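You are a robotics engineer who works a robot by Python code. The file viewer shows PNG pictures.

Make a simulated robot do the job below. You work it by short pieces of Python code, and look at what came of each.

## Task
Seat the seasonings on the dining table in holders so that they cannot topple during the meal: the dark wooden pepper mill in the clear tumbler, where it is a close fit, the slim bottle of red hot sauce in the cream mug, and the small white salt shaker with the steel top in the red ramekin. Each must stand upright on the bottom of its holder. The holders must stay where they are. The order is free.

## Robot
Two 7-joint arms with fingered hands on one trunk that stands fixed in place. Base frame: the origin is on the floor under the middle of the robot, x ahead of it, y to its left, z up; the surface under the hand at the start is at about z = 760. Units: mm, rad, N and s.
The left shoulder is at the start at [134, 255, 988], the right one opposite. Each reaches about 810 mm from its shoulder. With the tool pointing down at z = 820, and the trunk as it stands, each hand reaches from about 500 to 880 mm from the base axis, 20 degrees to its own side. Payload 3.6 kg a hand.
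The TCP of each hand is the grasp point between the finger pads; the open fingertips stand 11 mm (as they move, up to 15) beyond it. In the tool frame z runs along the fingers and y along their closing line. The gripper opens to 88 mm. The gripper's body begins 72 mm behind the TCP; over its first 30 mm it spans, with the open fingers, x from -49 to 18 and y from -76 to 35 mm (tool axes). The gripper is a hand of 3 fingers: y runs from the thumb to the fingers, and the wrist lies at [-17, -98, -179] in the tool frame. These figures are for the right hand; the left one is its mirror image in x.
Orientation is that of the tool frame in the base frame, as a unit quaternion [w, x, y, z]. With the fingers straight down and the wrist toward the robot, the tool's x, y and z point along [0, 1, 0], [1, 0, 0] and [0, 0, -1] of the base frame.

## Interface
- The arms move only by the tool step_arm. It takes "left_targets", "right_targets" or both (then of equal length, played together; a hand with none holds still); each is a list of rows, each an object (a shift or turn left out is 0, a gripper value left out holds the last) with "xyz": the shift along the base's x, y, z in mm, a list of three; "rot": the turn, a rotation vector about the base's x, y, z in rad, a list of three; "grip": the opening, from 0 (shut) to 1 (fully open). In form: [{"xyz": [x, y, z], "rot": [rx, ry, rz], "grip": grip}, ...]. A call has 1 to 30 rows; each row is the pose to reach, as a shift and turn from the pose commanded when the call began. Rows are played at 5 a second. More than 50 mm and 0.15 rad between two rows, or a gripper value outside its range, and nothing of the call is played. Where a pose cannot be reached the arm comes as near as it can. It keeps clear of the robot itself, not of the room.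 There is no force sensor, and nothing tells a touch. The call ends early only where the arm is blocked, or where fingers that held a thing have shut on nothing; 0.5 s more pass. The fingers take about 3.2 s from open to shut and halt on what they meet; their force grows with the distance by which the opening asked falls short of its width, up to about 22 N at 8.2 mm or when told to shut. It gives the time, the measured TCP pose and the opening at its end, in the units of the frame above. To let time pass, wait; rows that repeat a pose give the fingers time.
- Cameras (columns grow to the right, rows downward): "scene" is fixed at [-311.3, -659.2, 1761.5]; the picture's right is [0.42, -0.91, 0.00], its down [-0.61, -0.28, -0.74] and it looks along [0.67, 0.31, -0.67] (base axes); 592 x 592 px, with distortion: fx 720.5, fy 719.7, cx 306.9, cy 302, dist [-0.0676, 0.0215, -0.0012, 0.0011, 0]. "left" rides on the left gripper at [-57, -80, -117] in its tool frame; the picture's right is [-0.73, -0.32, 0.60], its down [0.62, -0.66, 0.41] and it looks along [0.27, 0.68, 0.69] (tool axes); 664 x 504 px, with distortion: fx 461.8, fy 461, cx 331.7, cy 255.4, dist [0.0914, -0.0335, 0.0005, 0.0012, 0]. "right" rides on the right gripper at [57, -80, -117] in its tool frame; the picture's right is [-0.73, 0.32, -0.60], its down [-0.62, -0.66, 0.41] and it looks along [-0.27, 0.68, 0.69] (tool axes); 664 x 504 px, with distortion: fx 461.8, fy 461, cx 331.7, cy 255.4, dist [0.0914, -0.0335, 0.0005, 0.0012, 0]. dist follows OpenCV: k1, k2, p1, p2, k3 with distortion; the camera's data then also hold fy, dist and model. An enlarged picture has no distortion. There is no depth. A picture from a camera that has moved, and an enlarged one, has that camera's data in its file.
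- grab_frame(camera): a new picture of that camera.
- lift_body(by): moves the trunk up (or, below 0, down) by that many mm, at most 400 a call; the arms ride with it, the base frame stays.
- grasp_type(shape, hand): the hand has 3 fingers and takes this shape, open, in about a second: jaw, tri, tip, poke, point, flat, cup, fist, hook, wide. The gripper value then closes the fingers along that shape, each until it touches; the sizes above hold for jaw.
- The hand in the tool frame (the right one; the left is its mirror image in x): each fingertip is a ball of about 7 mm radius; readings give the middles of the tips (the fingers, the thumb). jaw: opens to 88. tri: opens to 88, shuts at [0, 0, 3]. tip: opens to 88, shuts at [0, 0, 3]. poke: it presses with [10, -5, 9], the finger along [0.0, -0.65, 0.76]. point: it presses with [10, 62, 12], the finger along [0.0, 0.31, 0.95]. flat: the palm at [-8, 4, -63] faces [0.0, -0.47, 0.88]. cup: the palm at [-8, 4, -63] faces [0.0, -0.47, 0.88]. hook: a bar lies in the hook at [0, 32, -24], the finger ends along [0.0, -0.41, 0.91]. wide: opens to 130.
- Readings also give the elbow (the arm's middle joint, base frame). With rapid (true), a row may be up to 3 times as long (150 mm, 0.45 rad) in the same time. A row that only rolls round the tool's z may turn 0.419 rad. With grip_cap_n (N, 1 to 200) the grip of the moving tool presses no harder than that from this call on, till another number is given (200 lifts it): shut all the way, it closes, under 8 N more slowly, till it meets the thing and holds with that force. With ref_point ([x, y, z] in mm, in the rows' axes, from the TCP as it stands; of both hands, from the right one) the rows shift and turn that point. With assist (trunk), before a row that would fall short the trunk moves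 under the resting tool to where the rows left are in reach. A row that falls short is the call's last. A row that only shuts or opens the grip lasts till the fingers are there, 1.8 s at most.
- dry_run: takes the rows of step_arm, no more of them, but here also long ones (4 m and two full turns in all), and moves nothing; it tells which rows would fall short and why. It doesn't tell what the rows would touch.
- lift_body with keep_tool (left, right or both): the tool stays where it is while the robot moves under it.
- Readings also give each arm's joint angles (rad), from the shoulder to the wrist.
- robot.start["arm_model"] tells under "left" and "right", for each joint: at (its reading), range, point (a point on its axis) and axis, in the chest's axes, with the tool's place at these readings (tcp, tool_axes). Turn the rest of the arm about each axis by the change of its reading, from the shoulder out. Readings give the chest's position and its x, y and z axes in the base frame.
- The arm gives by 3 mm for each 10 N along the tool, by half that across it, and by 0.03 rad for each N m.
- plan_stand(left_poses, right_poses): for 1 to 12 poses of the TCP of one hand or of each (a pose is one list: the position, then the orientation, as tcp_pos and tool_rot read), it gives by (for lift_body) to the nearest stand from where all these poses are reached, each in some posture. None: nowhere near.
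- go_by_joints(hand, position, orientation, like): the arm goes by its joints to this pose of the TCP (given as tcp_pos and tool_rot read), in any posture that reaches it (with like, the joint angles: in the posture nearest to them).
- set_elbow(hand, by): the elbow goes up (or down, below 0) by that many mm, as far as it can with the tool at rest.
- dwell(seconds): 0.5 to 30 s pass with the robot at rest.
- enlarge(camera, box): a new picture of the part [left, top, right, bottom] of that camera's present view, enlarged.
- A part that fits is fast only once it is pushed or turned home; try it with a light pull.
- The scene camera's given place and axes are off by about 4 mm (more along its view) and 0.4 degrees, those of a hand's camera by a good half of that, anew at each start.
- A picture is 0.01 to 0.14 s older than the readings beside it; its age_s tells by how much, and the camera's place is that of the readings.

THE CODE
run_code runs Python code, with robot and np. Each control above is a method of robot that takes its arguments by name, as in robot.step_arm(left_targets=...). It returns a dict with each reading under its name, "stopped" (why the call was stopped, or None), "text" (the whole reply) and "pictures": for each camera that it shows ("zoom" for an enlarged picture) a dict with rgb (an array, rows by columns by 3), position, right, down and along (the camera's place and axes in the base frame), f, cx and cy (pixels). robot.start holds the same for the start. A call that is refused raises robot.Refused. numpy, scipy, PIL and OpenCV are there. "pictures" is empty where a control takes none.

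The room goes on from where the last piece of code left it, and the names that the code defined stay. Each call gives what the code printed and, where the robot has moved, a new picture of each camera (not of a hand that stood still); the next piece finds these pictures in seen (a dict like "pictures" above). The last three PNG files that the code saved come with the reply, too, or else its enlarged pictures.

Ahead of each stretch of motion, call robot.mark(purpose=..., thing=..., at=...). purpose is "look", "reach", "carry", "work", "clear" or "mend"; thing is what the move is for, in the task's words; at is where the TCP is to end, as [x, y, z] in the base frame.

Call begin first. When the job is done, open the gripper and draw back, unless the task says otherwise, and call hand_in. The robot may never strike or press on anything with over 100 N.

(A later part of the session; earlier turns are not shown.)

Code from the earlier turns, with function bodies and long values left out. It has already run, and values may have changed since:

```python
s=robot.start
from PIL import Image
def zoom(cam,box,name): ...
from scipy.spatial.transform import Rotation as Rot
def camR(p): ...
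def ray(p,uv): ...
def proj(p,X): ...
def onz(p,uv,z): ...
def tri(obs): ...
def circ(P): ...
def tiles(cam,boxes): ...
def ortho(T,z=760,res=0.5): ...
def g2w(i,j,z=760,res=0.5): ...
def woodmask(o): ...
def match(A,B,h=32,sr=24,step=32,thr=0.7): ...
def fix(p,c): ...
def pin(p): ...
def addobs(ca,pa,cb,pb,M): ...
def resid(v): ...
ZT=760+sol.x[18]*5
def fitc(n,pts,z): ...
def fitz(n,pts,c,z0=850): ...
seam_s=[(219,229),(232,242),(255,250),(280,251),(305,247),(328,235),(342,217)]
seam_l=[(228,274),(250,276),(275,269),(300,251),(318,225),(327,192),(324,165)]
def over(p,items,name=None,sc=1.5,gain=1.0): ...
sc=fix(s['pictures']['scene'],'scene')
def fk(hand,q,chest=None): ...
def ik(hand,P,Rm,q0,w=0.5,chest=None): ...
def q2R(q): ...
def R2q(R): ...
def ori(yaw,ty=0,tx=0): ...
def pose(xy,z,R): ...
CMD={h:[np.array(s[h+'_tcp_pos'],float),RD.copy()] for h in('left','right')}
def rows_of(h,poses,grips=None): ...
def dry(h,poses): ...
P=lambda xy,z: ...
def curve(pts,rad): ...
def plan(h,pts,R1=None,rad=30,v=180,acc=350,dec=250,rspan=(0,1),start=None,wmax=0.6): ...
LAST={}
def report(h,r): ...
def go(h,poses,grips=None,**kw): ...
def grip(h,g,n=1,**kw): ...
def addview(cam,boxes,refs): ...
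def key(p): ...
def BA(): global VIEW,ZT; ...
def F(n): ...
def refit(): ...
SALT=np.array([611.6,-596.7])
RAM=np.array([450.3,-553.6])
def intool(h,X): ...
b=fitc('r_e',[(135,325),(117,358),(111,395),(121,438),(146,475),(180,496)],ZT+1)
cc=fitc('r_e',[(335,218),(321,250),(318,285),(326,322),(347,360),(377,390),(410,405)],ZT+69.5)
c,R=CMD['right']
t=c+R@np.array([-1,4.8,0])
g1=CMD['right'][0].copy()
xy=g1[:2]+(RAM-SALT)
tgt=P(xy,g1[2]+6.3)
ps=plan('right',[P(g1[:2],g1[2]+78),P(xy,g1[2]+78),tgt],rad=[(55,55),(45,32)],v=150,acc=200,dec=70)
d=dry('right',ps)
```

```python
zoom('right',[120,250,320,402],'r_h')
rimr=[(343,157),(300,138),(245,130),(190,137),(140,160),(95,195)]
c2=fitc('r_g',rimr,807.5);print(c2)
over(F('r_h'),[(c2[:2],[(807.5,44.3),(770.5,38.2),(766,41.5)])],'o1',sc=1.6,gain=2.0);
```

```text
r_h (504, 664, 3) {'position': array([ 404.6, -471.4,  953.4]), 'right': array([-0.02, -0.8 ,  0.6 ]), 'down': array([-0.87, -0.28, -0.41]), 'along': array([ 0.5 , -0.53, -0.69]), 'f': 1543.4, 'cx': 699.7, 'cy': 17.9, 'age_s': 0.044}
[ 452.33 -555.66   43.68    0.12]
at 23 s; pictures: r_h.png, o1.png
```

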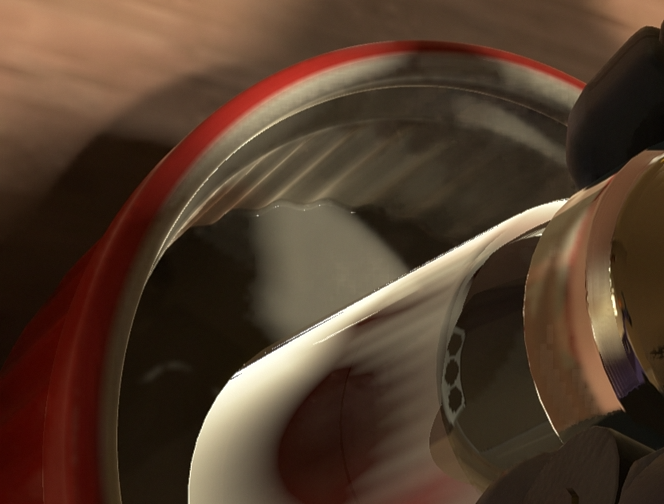

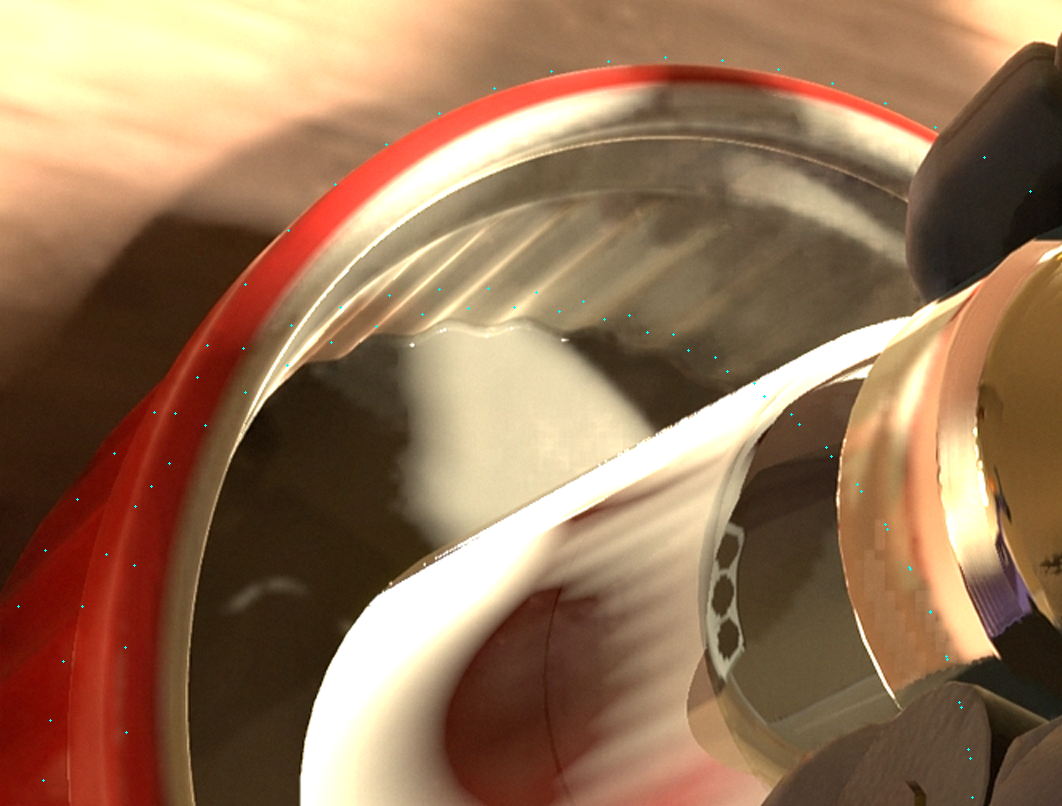

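```python
GLASS=np.array([769.3,-134.9]);MILL=np.array([740.5,54.5])
def handcam(h,p,R):
    sx=1 if h=='right' else -1
    q=dict(s['pictures'][h]); q.pop('rgb')
    q['position']=p+R@np.array([57*sx,-80,-117.])
    q['right']=R@np.array([-0.735,0.32*sx,-0.6*sx]);q['down']=R@np.array([-0.623*sx,-0.665,0.41]);q['along']=R@np.array([-0.268*sx,0.675,0.688]);return q
for p,yaw in (([455,-557,930],15),([455,-557,930],30),([455,-557,930],45),([480,-540,980],15),([480,-540,980],30),([480,-520,1000],20)):
    print(p,yaw,proj(handcam('right',np.array(p,float),ori(yaw)),[P(GLASS,765),P(GLASS,855),P(GLASS,1040)]).round().tolist())
q0=np.array(s['left_joint angles'])
def track(h,q,p0,R0,p1,R1,n=10):
    rv=Rot.from_matrix(R1@R0.T).as_rotvec()
    for t in np.linspace(0,1,n+1)[1:]:
        q,e=ik(h,p0+(p1-p0)*t,Rot.from_rotvec(rv*t).as_matrix()@R0,q,w=2)
    return q,e
for ty,yaw in ((-45,10),(-45,25),(-60,15),(-60,30),(-75,20),(-75,35),(-90,20),(-90,35)):
    R=ori(yaw,ty);q=q0;p,Rp=CMD['left'];print('ty',ty,'yaw',yaw,'turn',np.degrees(Rot.from_matrix(R@Rp.T).magnitude()).round())
    W=[P(MILL,900)-70*R[:,2],P(MILL,900),P(MILL,1015),P(GLASS,1015),P(GLASS,911)]
    for w in W:
        q,e=track('left',q,p,Rp,w,R,6);p,Rp=w,R
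        print('   ',q,round(e,1),fk('left',q)[2][[3,5]].round().tolist())
    print(robot.dry_run(left_targets=rows_of('left',[(w,R) for w in W]))['text'].split('\nleft fingertips')[0])
```

```text
[455, -557, 930] 15 [[108.0, -150.0], [139.0, -263.0], [263.0, -523.0]]
[455, -557, 930] 30 [[242.0, -60.0], [285.0, -143.0], [424.0, -401.0]]
[455, -557, 930] 45 [[339.0, 21.0], [388.0, -42.0], [543.0, -238.0]]
[480, -540, 980] 15 [[85.0, -86.0], [110.0, -185.0], [207.0, -480.0]]
[480, -540, 980] 30 [[212.0, -14.0], [249.0, -87.0], [369.0, -322.0]]
[480, -520, 1000] 20 [[138.0, -29.0], [168.0, -110.0], [268.0, -373.0]]
ty -45 yaw 10 turn 46.0
    [ 1.71  0.56 -1.06  1.46  1.14 -1.03  1.29] 0.0 [[410.0, 400.0, 956.0], [612.0, 223.0, 1064.0]]
    [ 1.65  0.45 -1.11  1.41  1.   -0.95  1.37] 0.0 [[421.0, 368.0, 934.0], [620.0, 174.0, 1015.0]]
    [ 1.86  0.39 -1.05  1.3   1.15 -1.12  1.31] 0.0 [[432.0, 350.0, 998.0], [620.0, 174.0, 1130.0]]
    [ 2.04 -0.3  -1.08  0.4   1.11 -0.92  1.16] 0.1 [[417.0, 138.0, 1049.0], [649.0, -16.0, 1130.0]]
    [ 1.81 -0.17 -1.2   0.7   0.95 -0.83  1.36] 0.0 [[436.0, 175.0, 979.0], [649.0, -16.0, 1026.0]]
every row is in reach
ty -45 yaw 25 turn 51.0
    [ 1.75  0.57 -1.15  1.64  0.86 -1.18  1.76] 0.0 [[409.0, 401.0, 965.0], [572.0, 183.0, 1064.0]]
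    [ 1.69  0.44 -1.21  1.52  0.74 -1.1   1.81] 0.0 [[424.0, 363.0, 944.0], [593.0, 139.0, 1015.0]]
    [ 1.9   0.38 -1.13  1.41  0.92 -1.24  1.69] 0.0 [[433.0, 346.0, 1007.0], [593.0, 139.0, 1130.0]]
    [ 2.04 -0.31 -1.18  0.53  0.86 -1.04  1.61] 0.0 [[416.0, 136.0, 1047.0], [622.0, -51.0, 1130.0]]
    [ 1.83 -0.21 -1.29  0.77  0.71 -0.98  1.81] 0.0 [[433.0, 164.0, 984.0], [622.0, -51.0, 1026.0]]
every row is in reach
ty -60 yaw 15 turn 62.0
    [ 1.53  0.66 -0.99  1.62  1.   -0.81  1.55] 0.0 [[384.0, 428.0, 914.0], [588.0, 246.0, 1010.0]]
    [ 1.5   0.5  -1.04  1.52  0.83 -0.77  1.62] 0.0 [[405.0, 382.0, 896.0], [604.0, 187.0, 975.0]]
    [ 1.72  0.46 -0.98  1.46  1.   -0.95  1.57] 0.0 [[423.0, 371.0, 959.0], [604.0, 187.0, 1090.0]]
    [ 1.86 -0.12 -1.07  0.85  0.84 -0.82  1.63] 0.0 [[440.0, 194.0, 998.0], [633.0, -2.0, 1090.0]]
    [ 1.67 -0.07 -1.15  0.94  0.67 -0.7   1.74] 0.0 [[438.0, 207.0, 936.0], [633.0, -2.0, 986.0]]
every row is in reach
ty -60 yaw 30 turn 66.0
    [ 1.56  0.66 -1.08  1.82  0.59 -1.04  2.07] 0.0 [[387.0, 426.0, 919.0], [544.0, 200.0, 1010.0]]
    [ 1.54  0.48 -1.14  1.63  0.47 -0.98  2.09] 0.0 [[410.0, 375.0, 903.0], [574.0, 147.0, 975.0]]
    [ 1.76  0.44 -1.07  1.57  0.69 -1.13  1.98] 0.0 [[426.0, 364.0, 967.0], [574.0, 147.0, 1090.0]]
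    [ 1.89 -0.16 -1.15  0.9   0.55 -1.01  2.04] 0.0 [[436.0, 178.0, 1003.0], [603.0, -42.0, 1090.0]]
    [ 1.7  -0.12 -1.25  0.99  0.37 -0.92  2.18] 0.0 [[437.0, 191.0, 943.0], [603.0, -42.0, 986.0]]
every row is in reach
ty -75 yaw 20 turn 77.0
    [ 1.3   0.69 -0.89  1.73  0.7  -0.6   1.87] 0.0 [[358.0, 436.0, 865.0], [565.0, 251.0, 948.0]]
    [ 1.31  0.48 -0.91  1.58  0.55 -0.61  1.9 ] 0.0 [[386.0, 378.0, 849.0], [588.0, 188.0, 930.0]]
    [ 1.55  0.47 -0.89  1.58  0.73 -0.8   1.86] 0.0 [[413.0, 376.0, 912.0], [588.0, 188.0, 1045.0]]
    [ 1.69 -0.09 -0.97  1.03  0.45 -0.72  1.98] 0.0 [[440.0, 205.0, 946.0], [617.0, -2.0, 1045.0]]
    [ 1.48 -0.07 -1.01  1.04  0.26 -0.58  2.06] 0.0 [[425.0, 208.0, 884.0], [617.0, -2.0, 941.0]]
every row is in reach
ty -75 yaw 35 turn 82.0
    [ 1.33  0.67 -1.    1.92  0.21 -0.93  2.38] 0.0 [[364.0, 429.0, 866.0], [520.0, 199.0, 948.0]]
    [ 1.36  0.46 -1.05  1.68  0.11 -0.89  2.39] 0.0 [[394.0, 370.0, 857.0], [559.0, 144.0, 930.0]]
    [ 1.59  0.44 -1.    1.68  0.37 -1.04  2.27] 0.0 [[419.0, 365.0, 922.0], [559.0, 144.0, 1045.0]]
    [ 1.73 -0.14 -1.1   1.05  0.16 -0.96  2.37] 0.0 [[437.0, 186.0, 958.0], [587.0, -46.0, 1045.0]]
    [ 1.55 -0.12 -1.18  1.06 -0.04 -0.86  2.52] 0.0 [[427.0, 191.0, 899.0], [588.0, -46.0, 941.0]]
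every row is in reach
ty -90 yaw 20 turn 92.0
    [ 1.07  0.6  -0.73  1.69  0.56 -0.34  1.93] 0.0 [[335.0, 417.0, 810.0], [563.0, 255.0, 883.0]]
    [ 1.12  0.38 -0.73  1.55  0.44 -0.39  1.92] 0.0 [[364.0, 354.0, 800.0], [587.0, 189.0, 883.0]]
    [ 1.34  0.39 -0.72  1.61  0.56 -0.62  1.94] 0.0 [[399.0, 357.0, 856.0], [587.0, 189.0, 998.0]]
    [ 1.48 -0.16 -0.74  1.07  0.17 -0.53  2.04] 0.0 [[423.0, 186.0, 889.0], [616.0, -0.0, 998.0]]
    [ 1.28 -0.18 -0.72  1.   -0.   -0.33  2.07] 0.0 [[397.0, 180.0, 836.0], [616.0, -0.0, 894.0]]
every row is in reach
ty -90 yaw 35 turn 95.0
    [ 1.03  0.57 -0.79  1.88 -0.14 -0.69  2.54] 0.0 [[330.0, 405.0, 795.0], [518.0, 202.0, 883.0]]
    [ 1.12  0.36 -0.84  1.65 -0.2  -0.67  2.52] 0.0 [[366.0, 344.0, 798.0], [558.0, 145.0, 883.0]]
    [ 1.38  0.38 -0.84  1.71  0.08 -0.87  2.41] 0.0 [[405.0, 350.0, 862.0], [558.0, 145.0, 998.0]]
    [ 1.53 -0.18 -0.93  1.09 -0.24 -0.79  2.56] 0.0 [[424.0, 176.0, 903.0], [586.0, -44.0, 998.0]]
    [ 1.35 -0.18 -0.97  1.03 -0.52 -0.67  2.77] 0.0 [[403.0, 175.0, 850.0], [586.0, -44.0, 894.0]]
every row is in reach
at 23 s; pictures: scene
```

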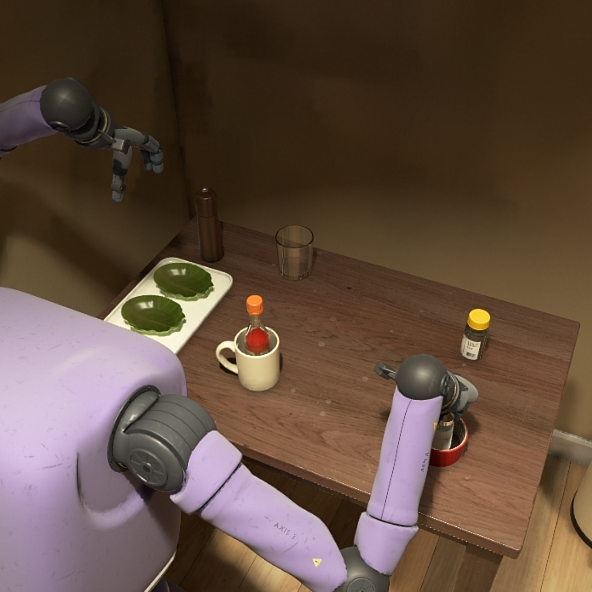

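```python
c=CMD['right'][0]; tgt=P(c[:2],945)
ps=plan('right',[tgt],v=170,acc=250,dec=250)
d=dry('right',ps)
robot.mark(purpose='clear',thing='small white salt shaker',at=tgt.tolist())
r=grip('right',0.68)
if 'every row is in reach' in d['text'] and r['right_finger_gap']>55: r=go('right',ps)
a=ray(F('s_mill6'),[(142,0),(180,272)]);b=ray(F('l_mill'),[(0,400),(185,500)])
print(np.degrees(np.arctan2(a[:,1],a[:,0])),np.degrees(np.arctan2(b[:,1],b[:,0])))
A=np.c_[a.mean(0)[:2],-b.mean(0)[:2]];t=np.linalg.solve(A,(F('l_mill')['position']-F('s_mill6')['position'])[:2]);print('corner',F('s_mill6')['position'][:2]+t[0]*a.mean(0)[:2])
zoom('scene',[380,360,500,480],'s_i')
p=robot.grab_frame(camera='left')['pictures']['left'];Image.fromarray((255*(p['rgb']/255.)**0.55).astype(np.uint8)).save('o1.png')
p=robot.enlarge(camera='scene',box=[0,0,330,330])['pictures']['zoom'];Image.fromarray((255*(p['rgb']/255.)**0.55).astype(np.uint8)).save('o2.png')
```

```text
every row is in reach
right fingertips at the last pose, as now bent (base frame): [[474.0, -554.0, 943.0], [466.0, -573.0, 943.0], [433.0, -547.0, 944.0]]
t 24.4 stopped None | tcp [455.4, -555.9, 834.8] err [-0.63  1.03  1.5 ] rot err mrad [ 0.61  2.76 -0.08] gap 61.4 tips [[10.3, 36.4, 3.7], [-10.0, 37.4, 3.6], [0.0, -38.7, 3.5]]
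   q [0.136, 1.0, 0.759, 2.086, 0.918, -1.705, 0.414] elbow [129.3, -526.9, 837.1] chest [119.9, -0.8, 992.9]
t 26.3 stopped None | tcp [454.7, -557.8, 947.8] err [-1.33 -0.87  2.8 ] rot err mrad [ 0.61  2.76 -0.08] gap 61.2 tips [[10.3, 36.4, 3.7], [-10.0, 37.4, 3.6], [0.0, -38.7, 3.5]]
   q [0.325, 1.288, 0.75, 1.972, 1.147, -1.843, 0.496] elbow [157.3, -557.8, 920.4] chest [119.9, -0.9, 992.9]
[36.09 36.08] [30.76 30.82]
corner [1147.01  398.09]
s_i (592, 592, 3) {'position': array([-311.3, -659.2, 1761.5]), 'right': array([ 0.42, -0.91,  0.  ]), 'down': array([-0.61, -0.28, -0.74]), 'along': array([ 0.67,  0.31, -0.67]), 'f': 3502.7, 'cx': -355.4, 'cy': -282.8, 'age_s': 0.118}
at 26 s; pictures: scene, right, s_i.png, o1.png, o2.png
```

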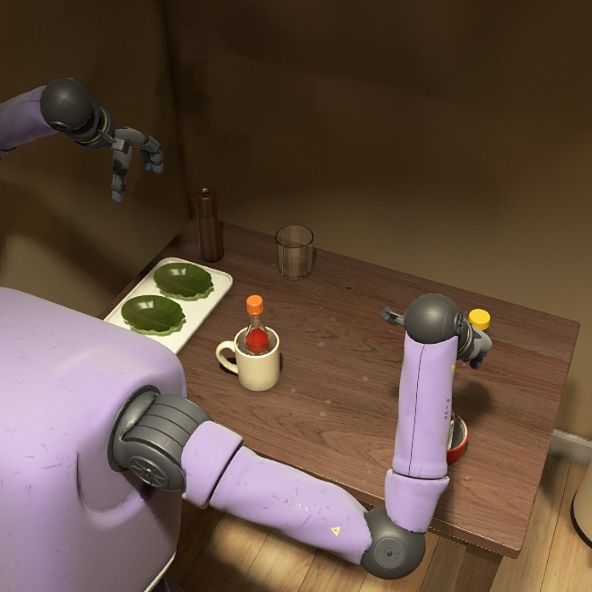

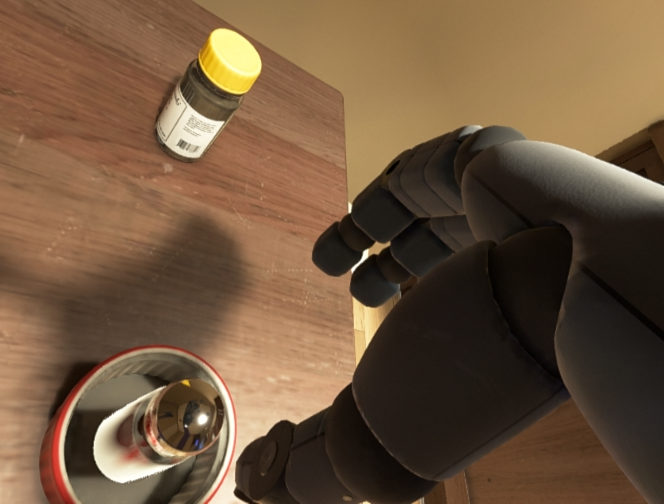

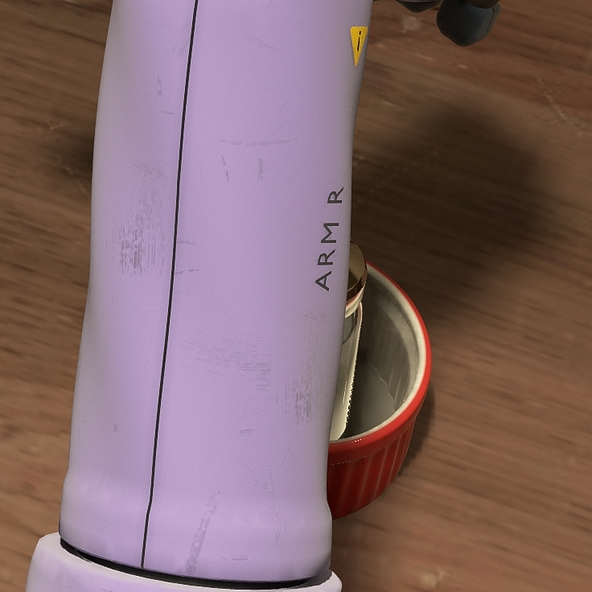

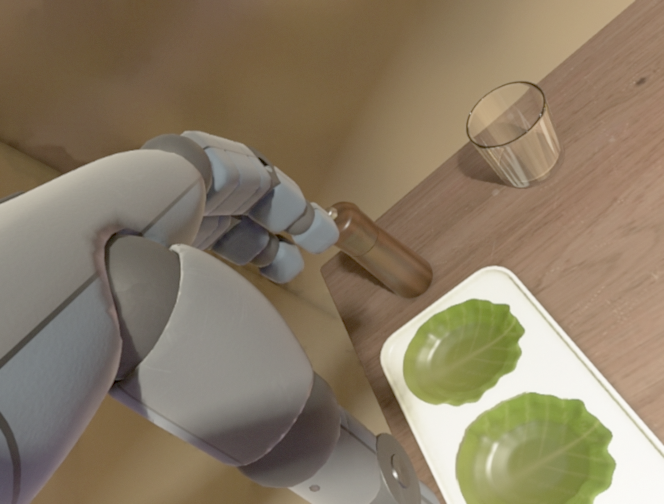

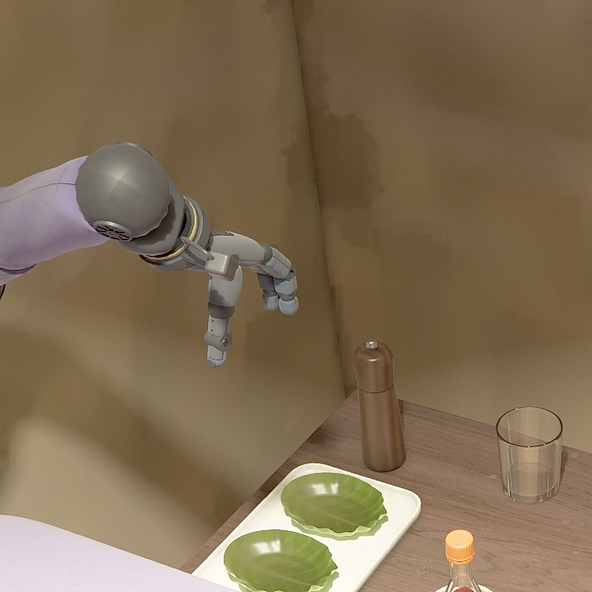

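```python
obsq=[s['right_joint angles'],[0.19,1.791,0.501,2.243,1.655,-1.164,0.548],[0.154,2.323,0.794,2.159,2.028,-1.059,0.808],[0.068,2.311,0.634,2.386,1.693,-0.846,1.068],[-0.318,1.962,0.328,1.424,1.571,-0.737,0.627],[0.136,1.0,0.763,2.087,0.92,-1.709,0.414],[0.325,1.288,0.75,1.972,1.147,-1.843,0.496]]
for a,b in zip(obsq[:-1],obsq[1:]):
    pa_,Ra,_=fk('right',a);pb_,Rb,eb=fk('right',b)
    q,e=track('right',np.array(a),pa_,Ra,pb_,Rb,15)
    print(q,np.array(b),fk('right',q)[2][3].round(),eb[3].round())
SH=np.array([133.2,255.3,987.2])
def circle(p,R):
    w=p+R@np.array([17,-98,-179.]);d=np.linalg.norm(w-SH);u=(w-SH)/d
    a=(313**2-289**2+d*d)/(2*d);r=np.sqrt(max(313**2-a*a,0));c=SH+a*u
    return round(d),round(c[1]+r*np.sqrt(1-u[1]**2)),round(c[2]-r*np.sqrt(1-u[2]**2))
for ty,ya,yb in ((-40,45,20),(-45,45,22),(-45,55,22),(-55,58,25),(-70,65,28)):
    Ra,Rb=ori(ya,ty),ori(yb,ty);q=q0;p,Rp=CMD['left'];print('ty',ty,ya,yb)
    W=[(P(MILL,975),Ra),(P(MILL,900),Ra),(P(MILL,1010),Ra),(P(GLASS,1010),Rb),(P(GLASS,911),Rb)]
    for w,R in W:
        q,e=track('left',q,p,Rp,w,R,8);p,Rp=w,R
        print('   ',q,round(e,1),fk('left',q)[2][[3,5]].round().tolist(),circle(w,R))
    print(robot.dry_run(left_targets=rows_of('left',W))['text'].split('\nleft fingertips')[0])
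pe=proj(fix(s['pictures']['scene'],'scene'),[LAST['right']['right_elbow']]);print(pe,(np.array(LAST['right']['right_elbow'])-sc['position'])@sc['along'])
```

```text
[ 0.19  1.79  0.5   2.24  1.65 -1.16  0.55] [ 0.19  1.79  0.5   2.24  1.66 -1.16  0.55] [ 167. -555. 1066.] [ 167. -555. 1066.]
[ 0.13  2.31  0.82  2.16  2.01 -1.08  0.82] [ 0.15  2.32  0.79  2.16  2.03 -1.06  0.81] [ 190. -470. 1207.] [ 187. -468. 1210.]
[ 0.06  2.3   0.64  2.39  1.69 -0.85  1.07] [ 0.07  2.31  0.63  2.39  1.69 -0.85  1.07] [ 209. -474. 1197.] [ 208. -473. 1199.]
[-0.3   1.98  0.29  1.42  1.59 -0.72  0.63] [-0.32  1.96  0.33  1.42  1.57 -0.74  0.63] [ 231. -537. 1080.] [ 230. -539. 1075.]
[-0.03  1.08  0.83  2.09  0.99 -1.6   0.49] [ 0.14  1.    0.76  2.09  0.92 -1.71  0.41] [ 109. -540.  861.] [ 128. -527.  834.]
[ 0.3   1.29  0.76  1.97  1.15 -1.84  0.5 ] [ 0.33  1.29  0.75  1.97  1.15 -1.84  0.5 ] [ 154. -560.  921.] [ 156. -559.  920.]
ty -40 45 20
    [ 1.96  0.28 -1.32  1.41  0.77 -1.48  2.08] 0.0 [[439.0, 315.0, 1021.0], [581.0, 76.0, 1101.0]] (495, 319, 881)
    [ 1.84  0.31 -1.39  1.47  0.66 -1.41  2.18] 0.0 [[439.0, 324.0, 981.0], [581.0, 76.0, 1026.0]] (484, 326, 830)
    [ 2.02  0.26 -1.29  1.35  0.81 -1.5   2.03] 0.0 [[438.0, 308.0, 1040.0], [581.0, 76.0, 1136.0]] (505, 314, 909)
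    [ 2.12 -0.4  -1.27  0.27  1.11 -0.98  1.34] 1.3 [[399.0, 108.0, 1062.0], [632.0, -47.0, 1135.0]] (604, 98, 1065)
    [ 1.91 -0.24 -1.41  0.65  0.95 -0.92  1.62] 0.0 [[429.0, 154.0, 1004.0], [634.0, -48.0, 1037.0]] (587, 154, 947)
every row is in reach
ty -45 45 22
    [ 1.92  0.32 -1.3   1.47  0.7  -1.44  2.15] 0.0 [[438.0, 326.0, 1009.0], [573.0, 83.0, 1090.0]] (483, 331, 866)
    [ 1.79  0.35 -1.37  1.53  0.58 -1.37  2.25] 0.0 [[436.0, 334.0, 969.0], [573.0, 83.0, 1015.0]] (473, 337, 816)
    [ 1.98  0.3  -1.27  1.43  0.75 -1.47  2.1 ] 0.0 [[437.0, 319.0, 1028.0], [573.0, 83.0, 1125.0]] (492, 326, 894)
    [ 2.04 -0.28 -1.21  0.56  0.92 -1.    1.56] 0.0 [[420.0, 143.0, 1045.0], [627.0, -43.0, 1125.0]] (593, 145, 1007)
    [ 1.84 -0.19 -1.31  0.77  0.77 -0.93  1.75] 0.0 [[435.0, 170.0, 986.0], [627.0, -43.0, 1026.0]] (578, 172, 923)
every row is in reach
ty -45 55 22
    [ 1.96  0.24 -1.36  1.42  0.67 -1.57  2.31] 0.0 [[441.0, 303.0, 1020.0], [571.0, 54.0, 1090.0]] (493, 306, 872)
    [ 1.84  0.27 -1.44  1.48  0.57 -1.51  2.41] 0.0 [[442.0, 310.0, 981.0], [571.0, 54.0, 1015.0]] (483, 312, 822)
    [ 2.02  0.22 -1.33  1.37  0.71 -1.59  2.26] 0.0 [[439.0, 297.0, 1039.0], [571.0, 54.0, 1125.0]] (501, 301, 899)
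    [ 2.04 -0.28 -1.22  0.56  0.94 -1.    1.57] 0.0 [[420.0, 143.0, 1046.0], [627.0, -43.0, 1125.0]] (593, 145, 1007)
    [ 1.85 -0.19 -1.33  0.77  0.79 -0.93  1.76] 0.0 [[435.0, 170.0, 987.0], [627.0, -43.0, 1026.0]] (578, 172, 923)
every row is in reach
ty -55 58 25
    [ 1.9   0.27 -1.36  1.52  0.51 -1.56  2.49] 0.0 [[441.0, 312.0, 1001.0], [556.0, 54.0, 1064.0]] (474, 316, 845)
    [ 1.78  0.29 -1.44  1.56  0.39 -1.5   2.59] 0.0 [[439.0, 318.0, 962.0], [556.0, 54.0, 989.0]] (468, 319, 799)
    [ 1.96  0.26 -1.32  1.49  0.55 -1.58  2.44] 0.0 [[440.0, 308.0, 1020.0], [556.0, 54.0, 1099.0]] (481, 313, 871)
    [ 1.96 -0.16 -1.26  0.83  0.78 -0.94  1.89] 0.0 [[435.0, 180.0, 1024.0], [615.0, -35.0, 1099.0]] (573, 184, 955)
    [ 1.79 -0.11 -1.35  0.93  0.61 -0.86  2.05] 0.0 [[440.0, 194.0, 968.0], [615.0, -35.0, 1000.0]] (562, 196, 886)
every row is in reach
ty -70 65 28
    [ 1.82  0.26 -1.39  1.58  0.22 -1.6   2.76] 0.0 [[442.0, 307.0, 975.0], [542.0, 39.0, 1021.0]] (463, 310, 813)
    [ 1.7   0.27 -1.48  1.58  0.11 -1.56  2.87] 0.0 [[438.0, 309.0, 936.0], [542.0, 39.0, 946.0]] (464, 310, 774)
    [ 1.87  0.25 -1.35  1.56  0.27 -1.62  2.71] 0.0 [[443.0, 304.0, 994.0], [542.0, 39.0, 1056.0]] (467, 308, 836)
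    [ 1.89 -0.06 -1.33  1.03  0.5  -0.83  2.34] 0.0 [[443.0, 208.0, 999.0], [601.0, -27.0, 1055.0]] (551, 211, 902)
    [ 1.71 -0.04 -1.39  1.06  0.27 -0.75  2.49] 0.0 [[440.0, 213.0, 941.0], [601.0, -27.0, 957.0]] (547, 214, 846)
every row is in reach
[[386.76 544.05]] 911.595617828729
at 26 s; pictures: scene
```

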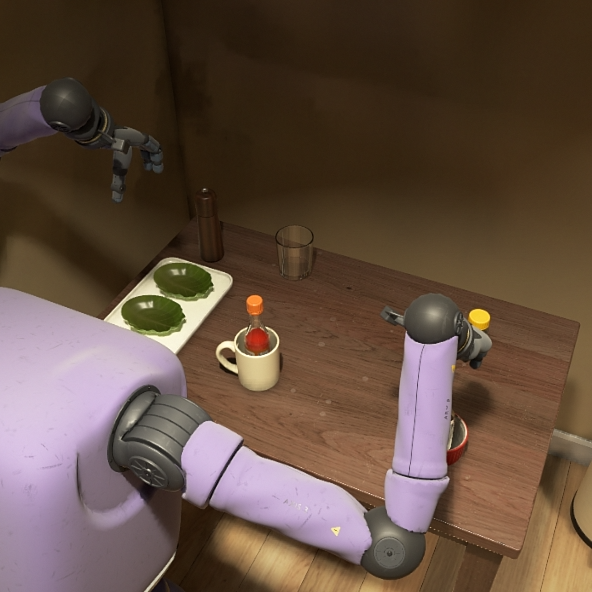

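```python
print('mill base s',fitc('s_mill6',[(238,485),(252,503),(280,515),(310,518),(340,512),(368,497),(383,474)],ZT+1))
print('mill base l',fitc('l_mill',[(395,416),(420,428),(450,428),(480,414),(505,390),(519,360)],ZT+1))
print('mill base r',fitc('r_mill2',[(123,325),(133,362),(160,399),(200,430),(245,450),(285,454),(320,447)],ZT+1))
for z in (880,881,882): print('seam',z,fitc('s_mill6',seam_s,z),fitc('l_mill',seam_l,z))
MILL=np.array([741.2,54.6])
def sim(h,ps,q=None):
    q=np.array(q if q is not None else LAST.get(h,s)[h+'_joint angles'])
    for p,R in ps:
        q,e=ik(h,p,R,q,w=2);pts=fk(h,q)[2]
        print(p.round(),q,round(e,1),pts[3].round(),pts[5].round())
    return q
Ra,Rb=ori(56,-48),ori(26,-48)
gm=P(MILL,899)-Ra@np.array([0,-2,3.])+[1,0,-1]
psA=plan('left',[P(gm[:2],1020),gm],Ra,rad=[(110,75)],v=190,acc=300,dec=120,rspan=(0.1,0.85),wmax=0.68)
qa=sim('left',psA); d=dry('left',psA)
```

```text
mill base s [740.68  54.43  27.54   0.13]
mill base l [742.5   55.07  28.67   0.09]
mill base r [740.41  54.47  27.09   0.13]
seam 880 [741.77  55.81  22.55   0.11] [741.36  54.41  22.55   0.16]
seam 881 [740.58  54.99  22.53   0.11] [740.41  54.13  22.49   0.16]
seam 882 [739.39  54.18  22.5    0.11] [739.45  53.85  22.42   0.16]
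[ 490.   12. 1114.] [ 2.39  0.17 -1.13  1.6   1.45 -1.99  1.37] 0.0 [ 397.  283. 1153.] [ 392.   29. 1293.]
[ 506.   15. 1108.] [ 2.38  0.18 -1.15  1.58  1.42 -1.97  1.34] 0.0 [ 401.  286. 1148.] [ 408.   32. 1287.]
[ 532.   20. 1098.] [ 2.34  0.2  -1.17  1.55  1.37 -1.92  1.31] 0.0 [ 405.  291. 1138.] [ 432.   38. 1276.]
[ 565.   26. 1086.] [ 2.3   0.23 -1.2   1.55  1.29 -1.86  1.38] 0.0 [ 411.  300. 1124.] [ 455.   48. 1258.]
[ 591.   31. 1076.] [ 2.26  0.26 -1.22  1.55  1.21 -1.8   1.47] 0.0 [ 416.  308. 1112.] [ 473.   55. 1242.]
[ 615.   35. 1068.] [ 2.22  0.27 -1.24  1.55  1.14 -1.76  1.57] 0.0 [ 419.  313. 1101.] [ 487.   60. 1226.]
[ 637.   39. 1059.] [ 2.19  0.28 -1.25  1.55  1.07 -1.72  1.67] 0.0 [ 423.  316. 1090.] [ 500.   64. 1210.]
[ 658.   43. 1051.] [ 2.15  0.29 -1.27  1.54  0.99 -1.69  1.78] 0.0 [ 426.  318. 1079.] [ 513.   66. 1193.]
[ 679.   46. 1040.] [ 2.11  0.29 -1.28  1.53  0.91 -1.65  1.9 ] 0.0 [ 430.  318. 1067.] [ 526.   67. 1174.]
[ 700.   50. 1026.] [ 2.07  0.29 -1.3   1.51  0.83 -1.62  2.02] 0.0 [ 433.  316. 1054.] [ 539.   66. 1152.]
[ 720.   54. 1007.] [ 2.01  0.28 -1.32  1.49  0.74 -1.59  2.15] 0.0 [ 437.  314. 1037.] [ 553.   64. 1125.]
[734.  56. 982.] [ 1.95  0.27 -1.34  1.47  0.66 -1.57  2.28] 0.0 [ 440.  311. 1019.] [ 563.   60. 1093.]
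[741.  57. 958.] [ 1.9   0.27 -1.36  1.48  0.59 -1.56  2.37] 0.0 [ 441.  310. 1003.] [ 567.   57. 1065.]
[741.  58. 937.] [ 1.87  0.27 -1.38  1.49  0.56 -1.54  2.4 ] 0.0 [441. 312. 992.] [ 567.   57. 1045.]
[741.  58. 921.] [ 1.84  0.28 -1.4   1.5   0.54 -1.53  2.42] 0.0 [441. 314. 983.] [ 567.   57. 1029.]
[741.  58. 910.] [ 1.83  0.28 -1.41  1.51  0.52 -1.52  2.44] 0.0 [441. 314. 977.] [ 567.   57. 1017.]
[741.  58. 903.] [ 1.81  0.28 -1.42  1.51  0.51 -1.51  2.45] 0.0 [440. 315. 974.] [ 567.   57. 1010.]
[741.  58. 900.] [ 1.81  0.28 -1.42  1.51  0.51 -1.51  2.45] 0.0 [440. 315. 972.] [ 567.   57. 1007.]
every row is in reach
left fingertips at the last pose, as now bent (base frame): [[776.0, 97.0, 908.0], [765.0, 104.0, 893.0], [712.0, 17.0, 902.0]]
at 26 s; pictures: scene
```

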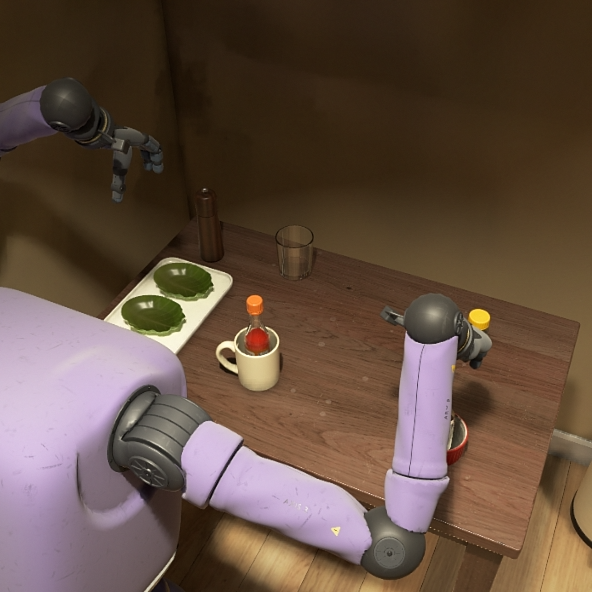

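```python
robot.mark(purpose='reach',thing='dark wooden pepper mill',at=gm.tolist())
r=go('left',psA,list(np.maximum(0.86,np.linspace(0.96,0.3,len(psA)))))
zoom('left',[230,200,630,504],'l_a');zoom('scene',[140,160,270,290],'s_j');
```

```text
t 30.8 stopped None | tcp [741.3, 59.7, 901.7] err [-0.17  2.2   1.69] rot err mrad [-1.36  2.57 -0.71] gap 78.0 tips [[-10.3, 45.1, 3.1], [10.1, 44.9, 4.1], [0.1, -46.1, 3.2]]
   q [1.962, 0.311, -1.613, 1.543, 0.648, -1.442, 2.583] elbow [438.4, 319.2, 1012.2] chest [120.1, -0.7, 993.2]
l_a (504, 664, 3) {'position': array([ 655.3,   21.3, 1022.6]), 'right': array([ 0.6 , -0.79,  0.15]), 'down': array([-0.47, -0.49, -0.74]), 'along': array([ 0.65,  0.37, -0.66]), 'f': 782.0, 'cx': 173.2, 'cy': 93.4, 'age_s': 0.047}
s_j (592, 592, 3) {'position': array([-311.3, -659.2, 1761.5]), 'right': array([ 0.42, -0.91,  0.  ]), 'down': array([-0.61, -0.28, -0.74]), 'along': array([ 0.67,  0.31, -0.67]), 'f': 3253.6, 'cx': 758.7, 'cy': 645.8, 'age_s': 0.073}
at 31 s; pictures: scene, left, l_a.png, s_j.png
```

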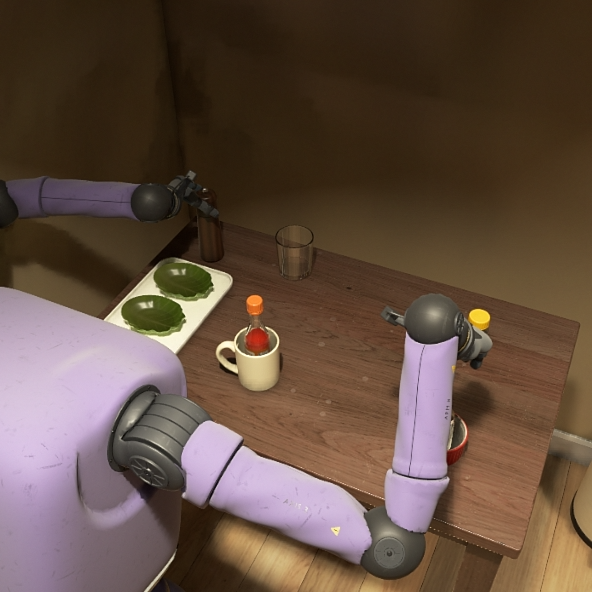

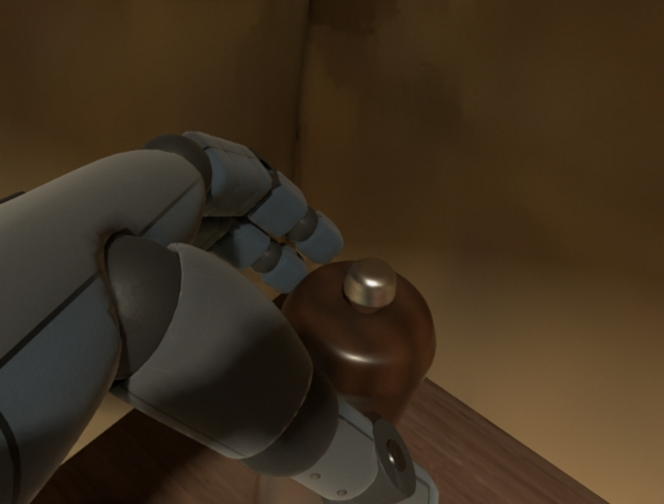

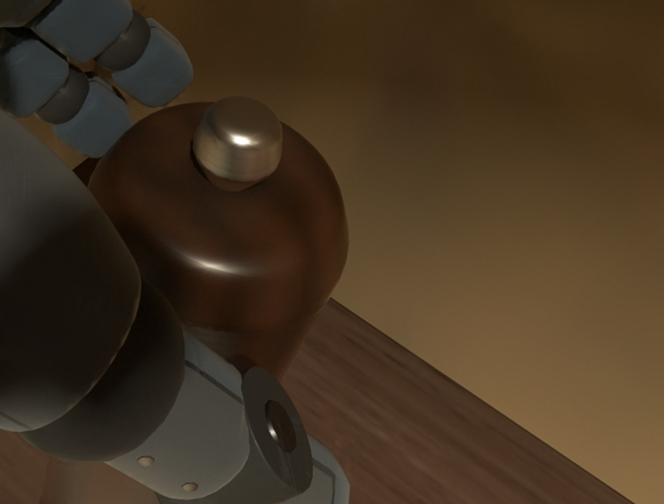

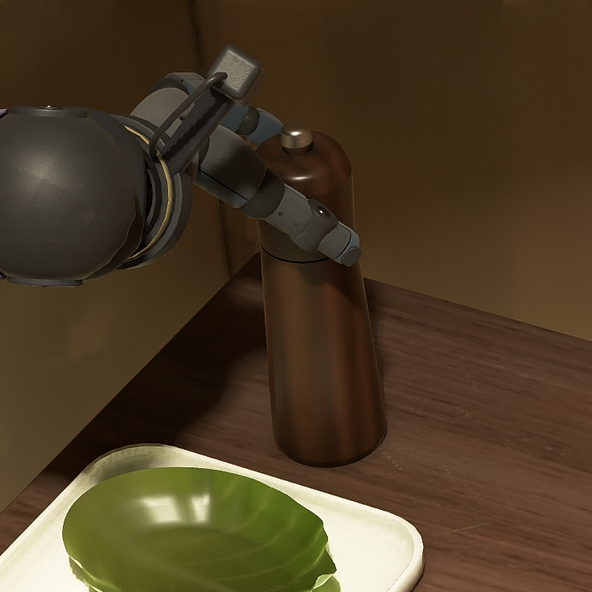

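```python
pl=F('l_a')
print('knob tri',tri([(F('s_mill6'),(265.5,85)),(F('l_mill'),(157,123))]))
for z in (934,936,938,940): 
    k=onz(pl,[(238,140)],z)[0]; print(z,k,intool('left',P(k[:2],900)),onz(F('s_mill6'),[(265.5,85)],z)[0])
r=LAST['left'];tips=np.array(r['left_fingertips'])@q2R(r['left_tool_rot']).T+r['left_tcp_pos'];print(tips,intool('left',P(MILL,900)))
mp=[(ZT+1,27.6),(880.5,22.55),(915,23.6),(936,7)]
it=[(MILL,mp)]+[(t[:2],[(t[2],7),(t[2],0.3)]) for t in tips]
Image.fromarray(np.hstack([over(pl,it,gain=1.8,sc=888/504),over(F('s_j'),it,gain=1.8)])).save('o1.png')
```

```text
knob tri (array([737.16,  52.57, 938.18]), [np.float64(0.4632304711801016), np.float64(0.4632304711798325)])
934 [742.22  56.27 934.  ] [-0.53 -2.32  3.13] [743.19  56.4  934.  ]
936 [740.28  55.48 936.  ] [ 0.25 -4.06  2.27] [740.66  54.66 936.  ]
938 [738.34  54.69 938.  ] [ 1.03 -5.81  1.41] [738.12  52.93 938.  ]
940 [736.41  53.89 940.  ] [ 1.82 -7.55  0.55] [735.58  51.19 940.  ]
[[774.18  91.93 907.15]
 [763.33  98.97 891.34]
 [717.4   20.2  899.6 ]] [-0.59 -4.28  3.2 ]
at 31 s; pictures: none, as the robot has not moved
```

View /workdir/runs/start0/o1.png

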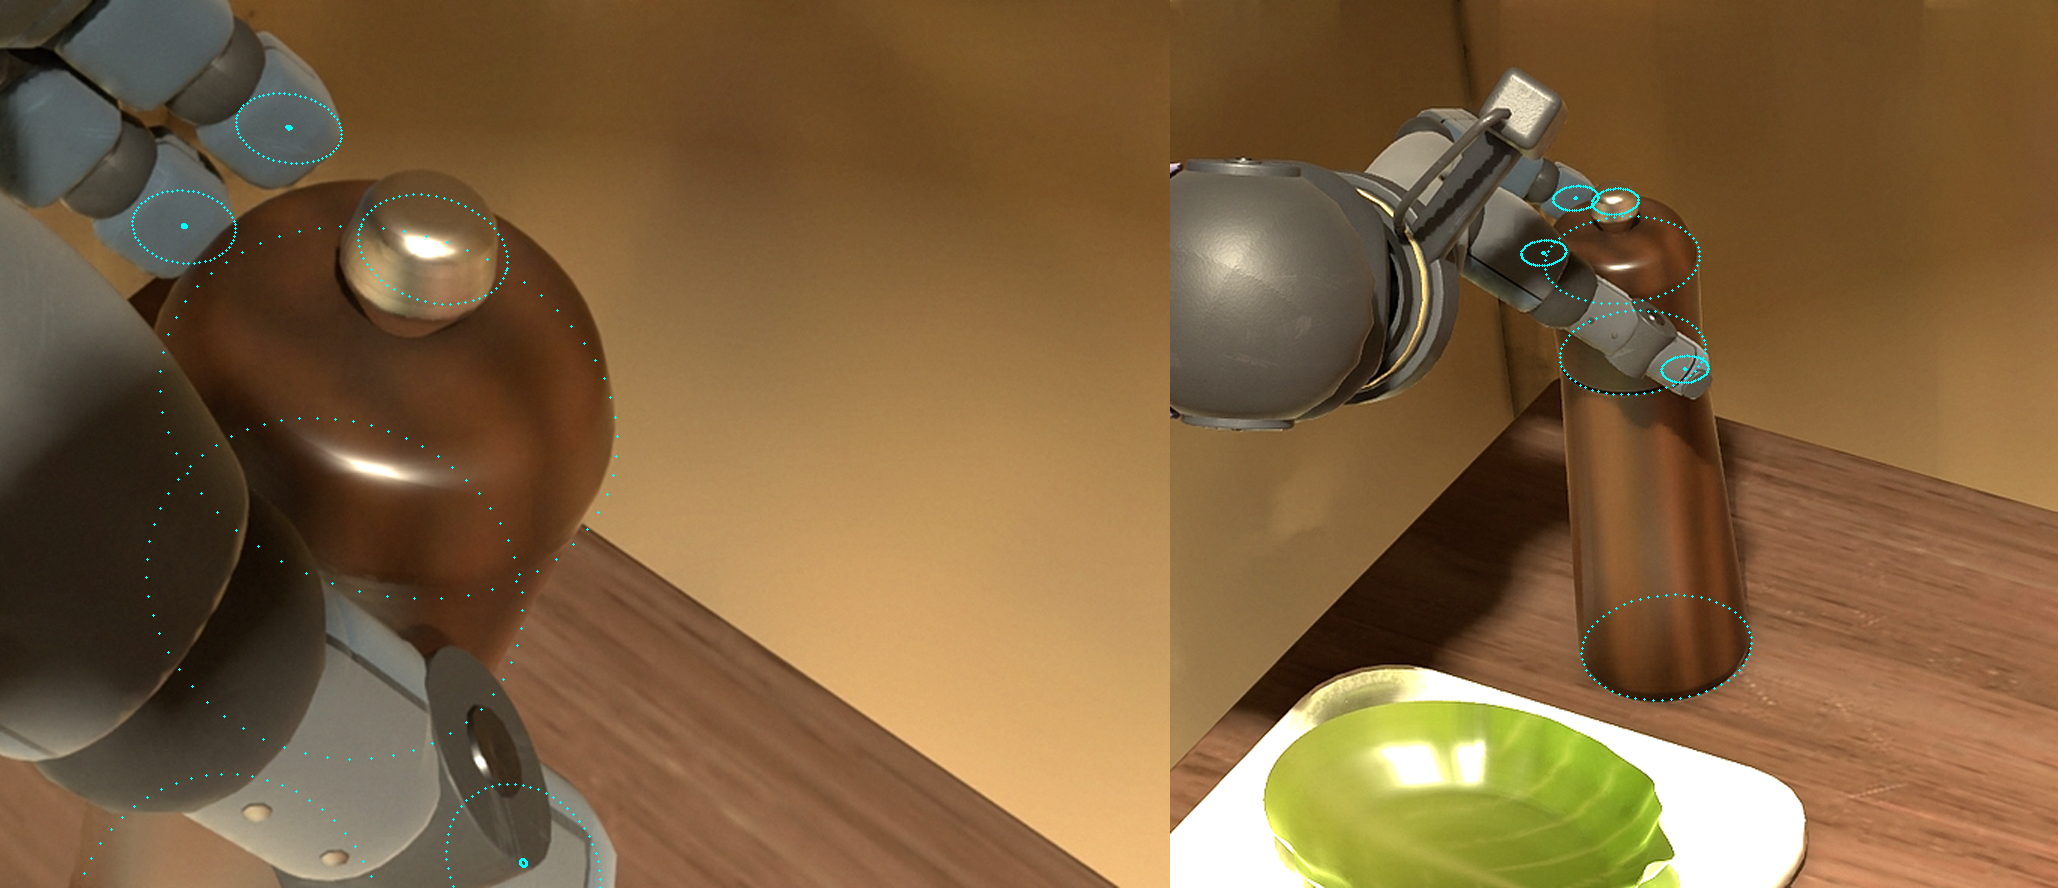

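```python
r=grip('left',0.0)
zoom('left',[230,200,630,504],'l_b');zoom('scene',[140,160,270,290],'s_k');
```

```text
t 33.3 stopped None | tcp [741.2, 59.4, 901.6] err [-0.27  1.9   1.59] rot err mrad [-3.11  3.11 -1.48] gap 37.3 tips [[-9.7, 21.1, 2.7], [10.2, 20.3, 2.9], [-0.2, -34.0, 3.2]]
   q [1.962, 0.309, -1.613, 1.543, 0.649, -1.442, 2.583] elbow [438.4, 319.2, 1012.2] chest [120.1, -0.8, 993.2]
l_b (504, 664, 3) {'position': array([ 655.3,   21.2, 1022.6]), 'right': array([ 0.6 , -0.79,  0.15]), 'down': array([-0.47, -0.49, -0.74]), 'along': array([ 0.65,  0.37, -0.66]), 'f': 782.0, 'cx': 173.2, 'cy': 93.4, 'age_s': 0.044}
s_k (592, 592, 3) {'position': array([-311.3, -659.2, 1761.5]), 'right': array([ 0.42, -0.91,  0.  ]), 'down': array([-0.61, -0.28, -0.74]), 'along': array([ 0.67,  0.31, -0.67]), 'f': 3253.6, 'cx': 758.7, 'cy': 645.8, 'age_s': 0.104}
at 33 s; pictures: scene, left, l_b.png, s_k.png
```

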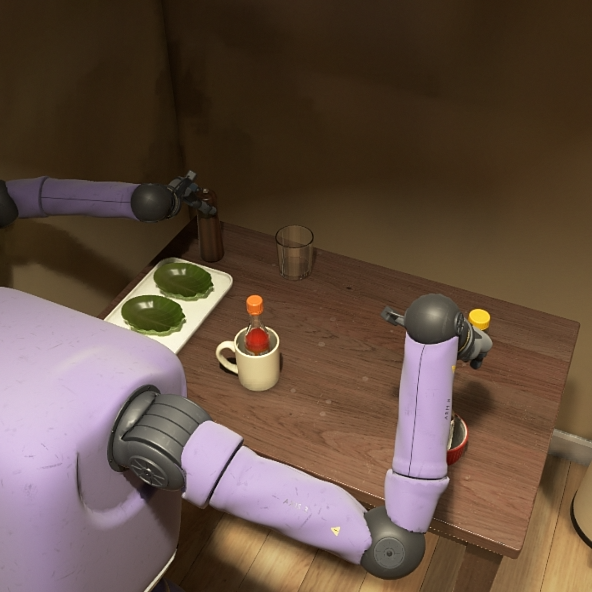

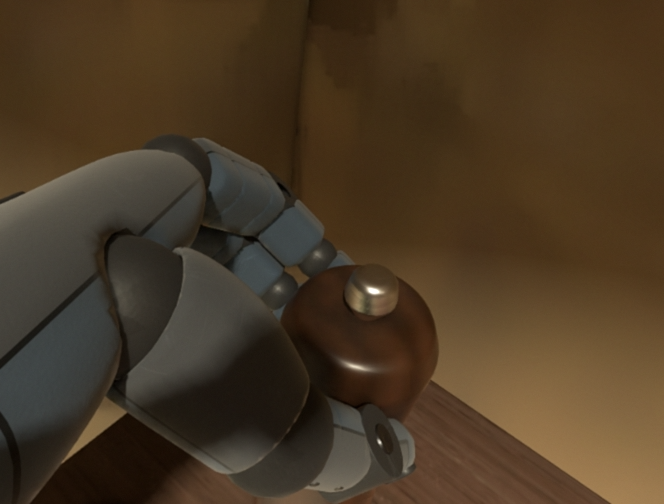

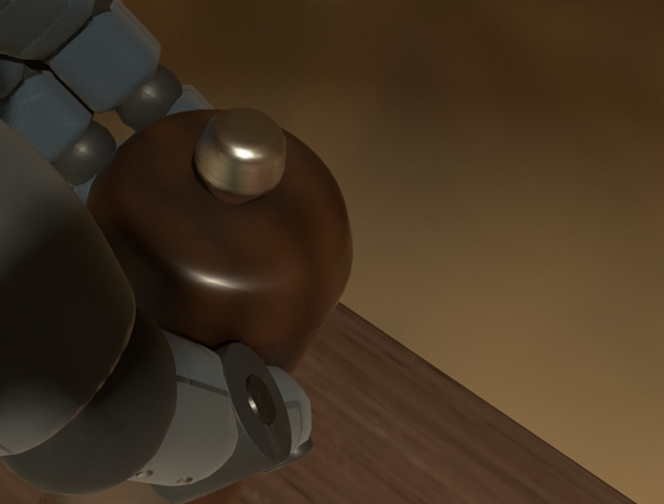

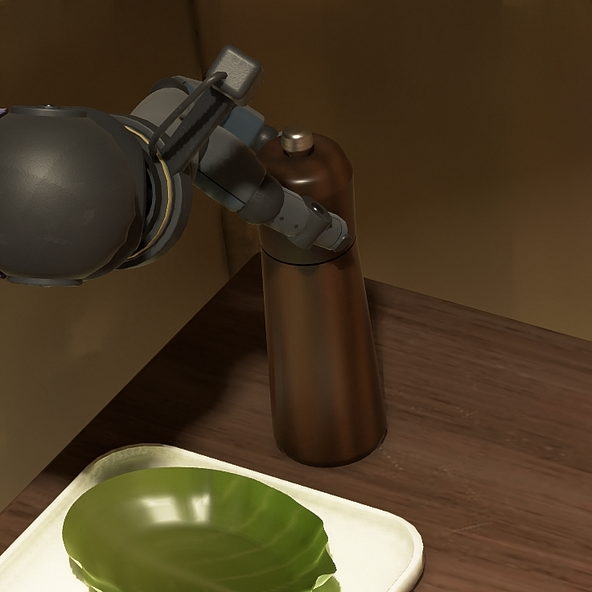

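```python
g2=CMD['left'][0].copy(); Tg=LAST['left']
xy=(P(GLASS,0)-Rb@np.array([-0.3,-5,3.]))[:2]-[-0.3,1.2]
ps=plan('left',[P(g2[:2],g2[2]+120),P(xy,g2[2]+120),P(xy,g2[2]+105)],Rb,rad=[(70,70),(45,14)],v=140,acc=180,dec=120,rspan=(0.12,0.92))
qb=sim('left',ps); d=dry('left',ps)
if 'every row is in reach' in d['text']:
    robot.mark(purpose='carry',thing='dark wooden pepper mill',at=[*xy.tolist(),float(g2[2]+11)])
    r=go('left',ps)
    zoom('left',[230,200,630,504],'l_c');zoom('scene',[220,140,370,290],'s_l');zoom('scene',[245,195,345,295],'s_m')
```

```text
[741.  58. 904.] [ 1.96  0.29 -1.61  1.51  0.65 -1.43  2.57] 0.0 [ 439.  317. 1012.] [ 567.   57. 1011.]
[741.  58. 914.] [ 1.98  0.29 -1.6   1.5   0.67 -1.44  2.56] 0.0 [ 439.  317. 1017.] [ 567.   57. 1021.]
[741.  58. 930.] [ 2.    0.29 -1.59  1.5   0.69 -1.45  2.53] 0.0 [ 438.  316. 1026.] [ 567.   57. 1038.]
[741.  57. 953.] [ 2.03  0.3  -1.56  1.49  0.73 -1.44  2.48] 0.0 [ 436.  318. 1037.] [ 567.   61. 1061.]
[742.  54. 979.] [ 2.07  0.3  -1.53  1.47  0.78 -1.41  2.4 ] 0.0 [ 434.  320. 1048.] [ 568.   66. 1087.]
[ 744.   41. 1002.] [ 2.1   0.28 -1.5   1.42  0.82 -1.37  2.32] 0.0 [ 433.  313. 1058.] [ 572.   64. 1109.]
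[ 748.   19. 1016.] [ 2.11  0.23 -1.48  1.34  0.86 -1.32  2.24] 0.0 [ 434.  298. 1063.] [ 577.   54. 1123.]
[ 752.   -7. 1020.] [ 2.11  0.17 -1.47  1.26  0.88 -1.25  2.16] 0.0 [ 436.  281. 1063.] [ 585.   41. 1127.]
[ 757.  -33. 1020.] [ 2.1   0.11 -1.46  1.17  0.91 -1.18  2.09] 0.0 [ 437.  262. 1062.] [ 593.   27. 1127.]
[ 761.  -60. 1020.] [ 2.1   0.04 -1.44  1.07  0.94 -1.12  2.  ] 0.0 [ 438.  240. 1060.] [ 602.   11. 1127.]
[ 765.  -83. 1020.] [ 2.09 -0.03 -1.43  0.95  0.97 -1.06  1.92] 0.0 [ 436.  217. 1058.] [ 610.   -4. 1127.]
[ 768. -103. 1019.] [ 2.09 -0.1  -1.42  0.84  0.99 -1.02  1.85] 0.0 [ 433.  195. 1057.] [ 616.  -18. 1127.]
[ 771. -118. 1017.] [ 2.09 -0.17 -1.41  0.74  1.01 -0.99  1.79] 0.0 [ 428.  175. 1055.] [ 620.  -31. 1125.]
[ 772. -128. 1013.] [ 2.08 -0.22 -1.41  0.66  1.01 -0.97  1.77] 0.0 [ 424.  160. 1054.] [ 621.  -41. 1120.]
[ 773. -132. 1008.] [ 2.07 -0.23 -1.42  0.65  1.01 -0.96  1.78] 0.0 [ 423.  156. 1051.] [ 622.  -45. 1115.]
[ 773. -132. 1005.] [ 2.07 -0.23 -1.42  0.65  1.01 -0.95  1.78] 0.0 [ 424.  157. 1050.] [ 622.  -45. 1112.]
every row is in reach
left fingertips at the last pose, as now bent (base frame): [[794.0, -129.0, 1013.0], [788.0, -116.0, 998.0], [742.0, -147.0, 1006.0]]
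t 37.6 stopped None | tcp [770.4, -130.3, 1007.4] err [-2.63  1.42  2.39] rot err mrad [-1.32  3.09 -0.99] gap 36.9 tips [[-9.7, 21.1, 2.7], [10.2, 20.3, 2.9], [-1.2, -33.9, 3.0]]
   q [2.082, -0.176, -1.429, 0.757, 0.995, -0.986, 1.838] elbow [428.3, 172.4, 1052.8] chest [119.9, -1.7, 992.4]
l_c (504, 664, 3) {'position': array([ 676.9, -121.5, 1128.1]), 'right': array([ 0.13, -0.98,  0.14]), 'down': array([-0.65, -0.19, -0.74]), 'along': array([ 0.75, -0.  , -0.66]), 'f': 782.0, 'cx': 173.2, 'cy': 93.4, 'age_s': 0.039}
s_l (592, 592, 3) {'position': array([-311.3, -659.2, 1761.5]), 'right': array([ 0.42, -0.91,  0.  ]), 'down': array([-0.61, -0.28, -0.74]), 'along': array([ 0.67,  0.31, -0.67]), 'f': 2827.5, 'cx': 343.0, 'cy': 638.9, 'age_s': 0.066}
s_m (592, 592, 3) {'position': array([-311.3, -659.2, 1761.5]), 'right': array([ 0.42, -0.91,  0.  ]), 'down': array([-0.61, -0.28, -0.74]), 'along': array([ 0.67,  0.31, -0.67]), 'f': 4252.2, 'cx': 366.3, 'cy': 633.3, 'age_s': 0.066}
at 38 s; pictures: scene, left, l_c.png, s_l.png, s_m.png
```

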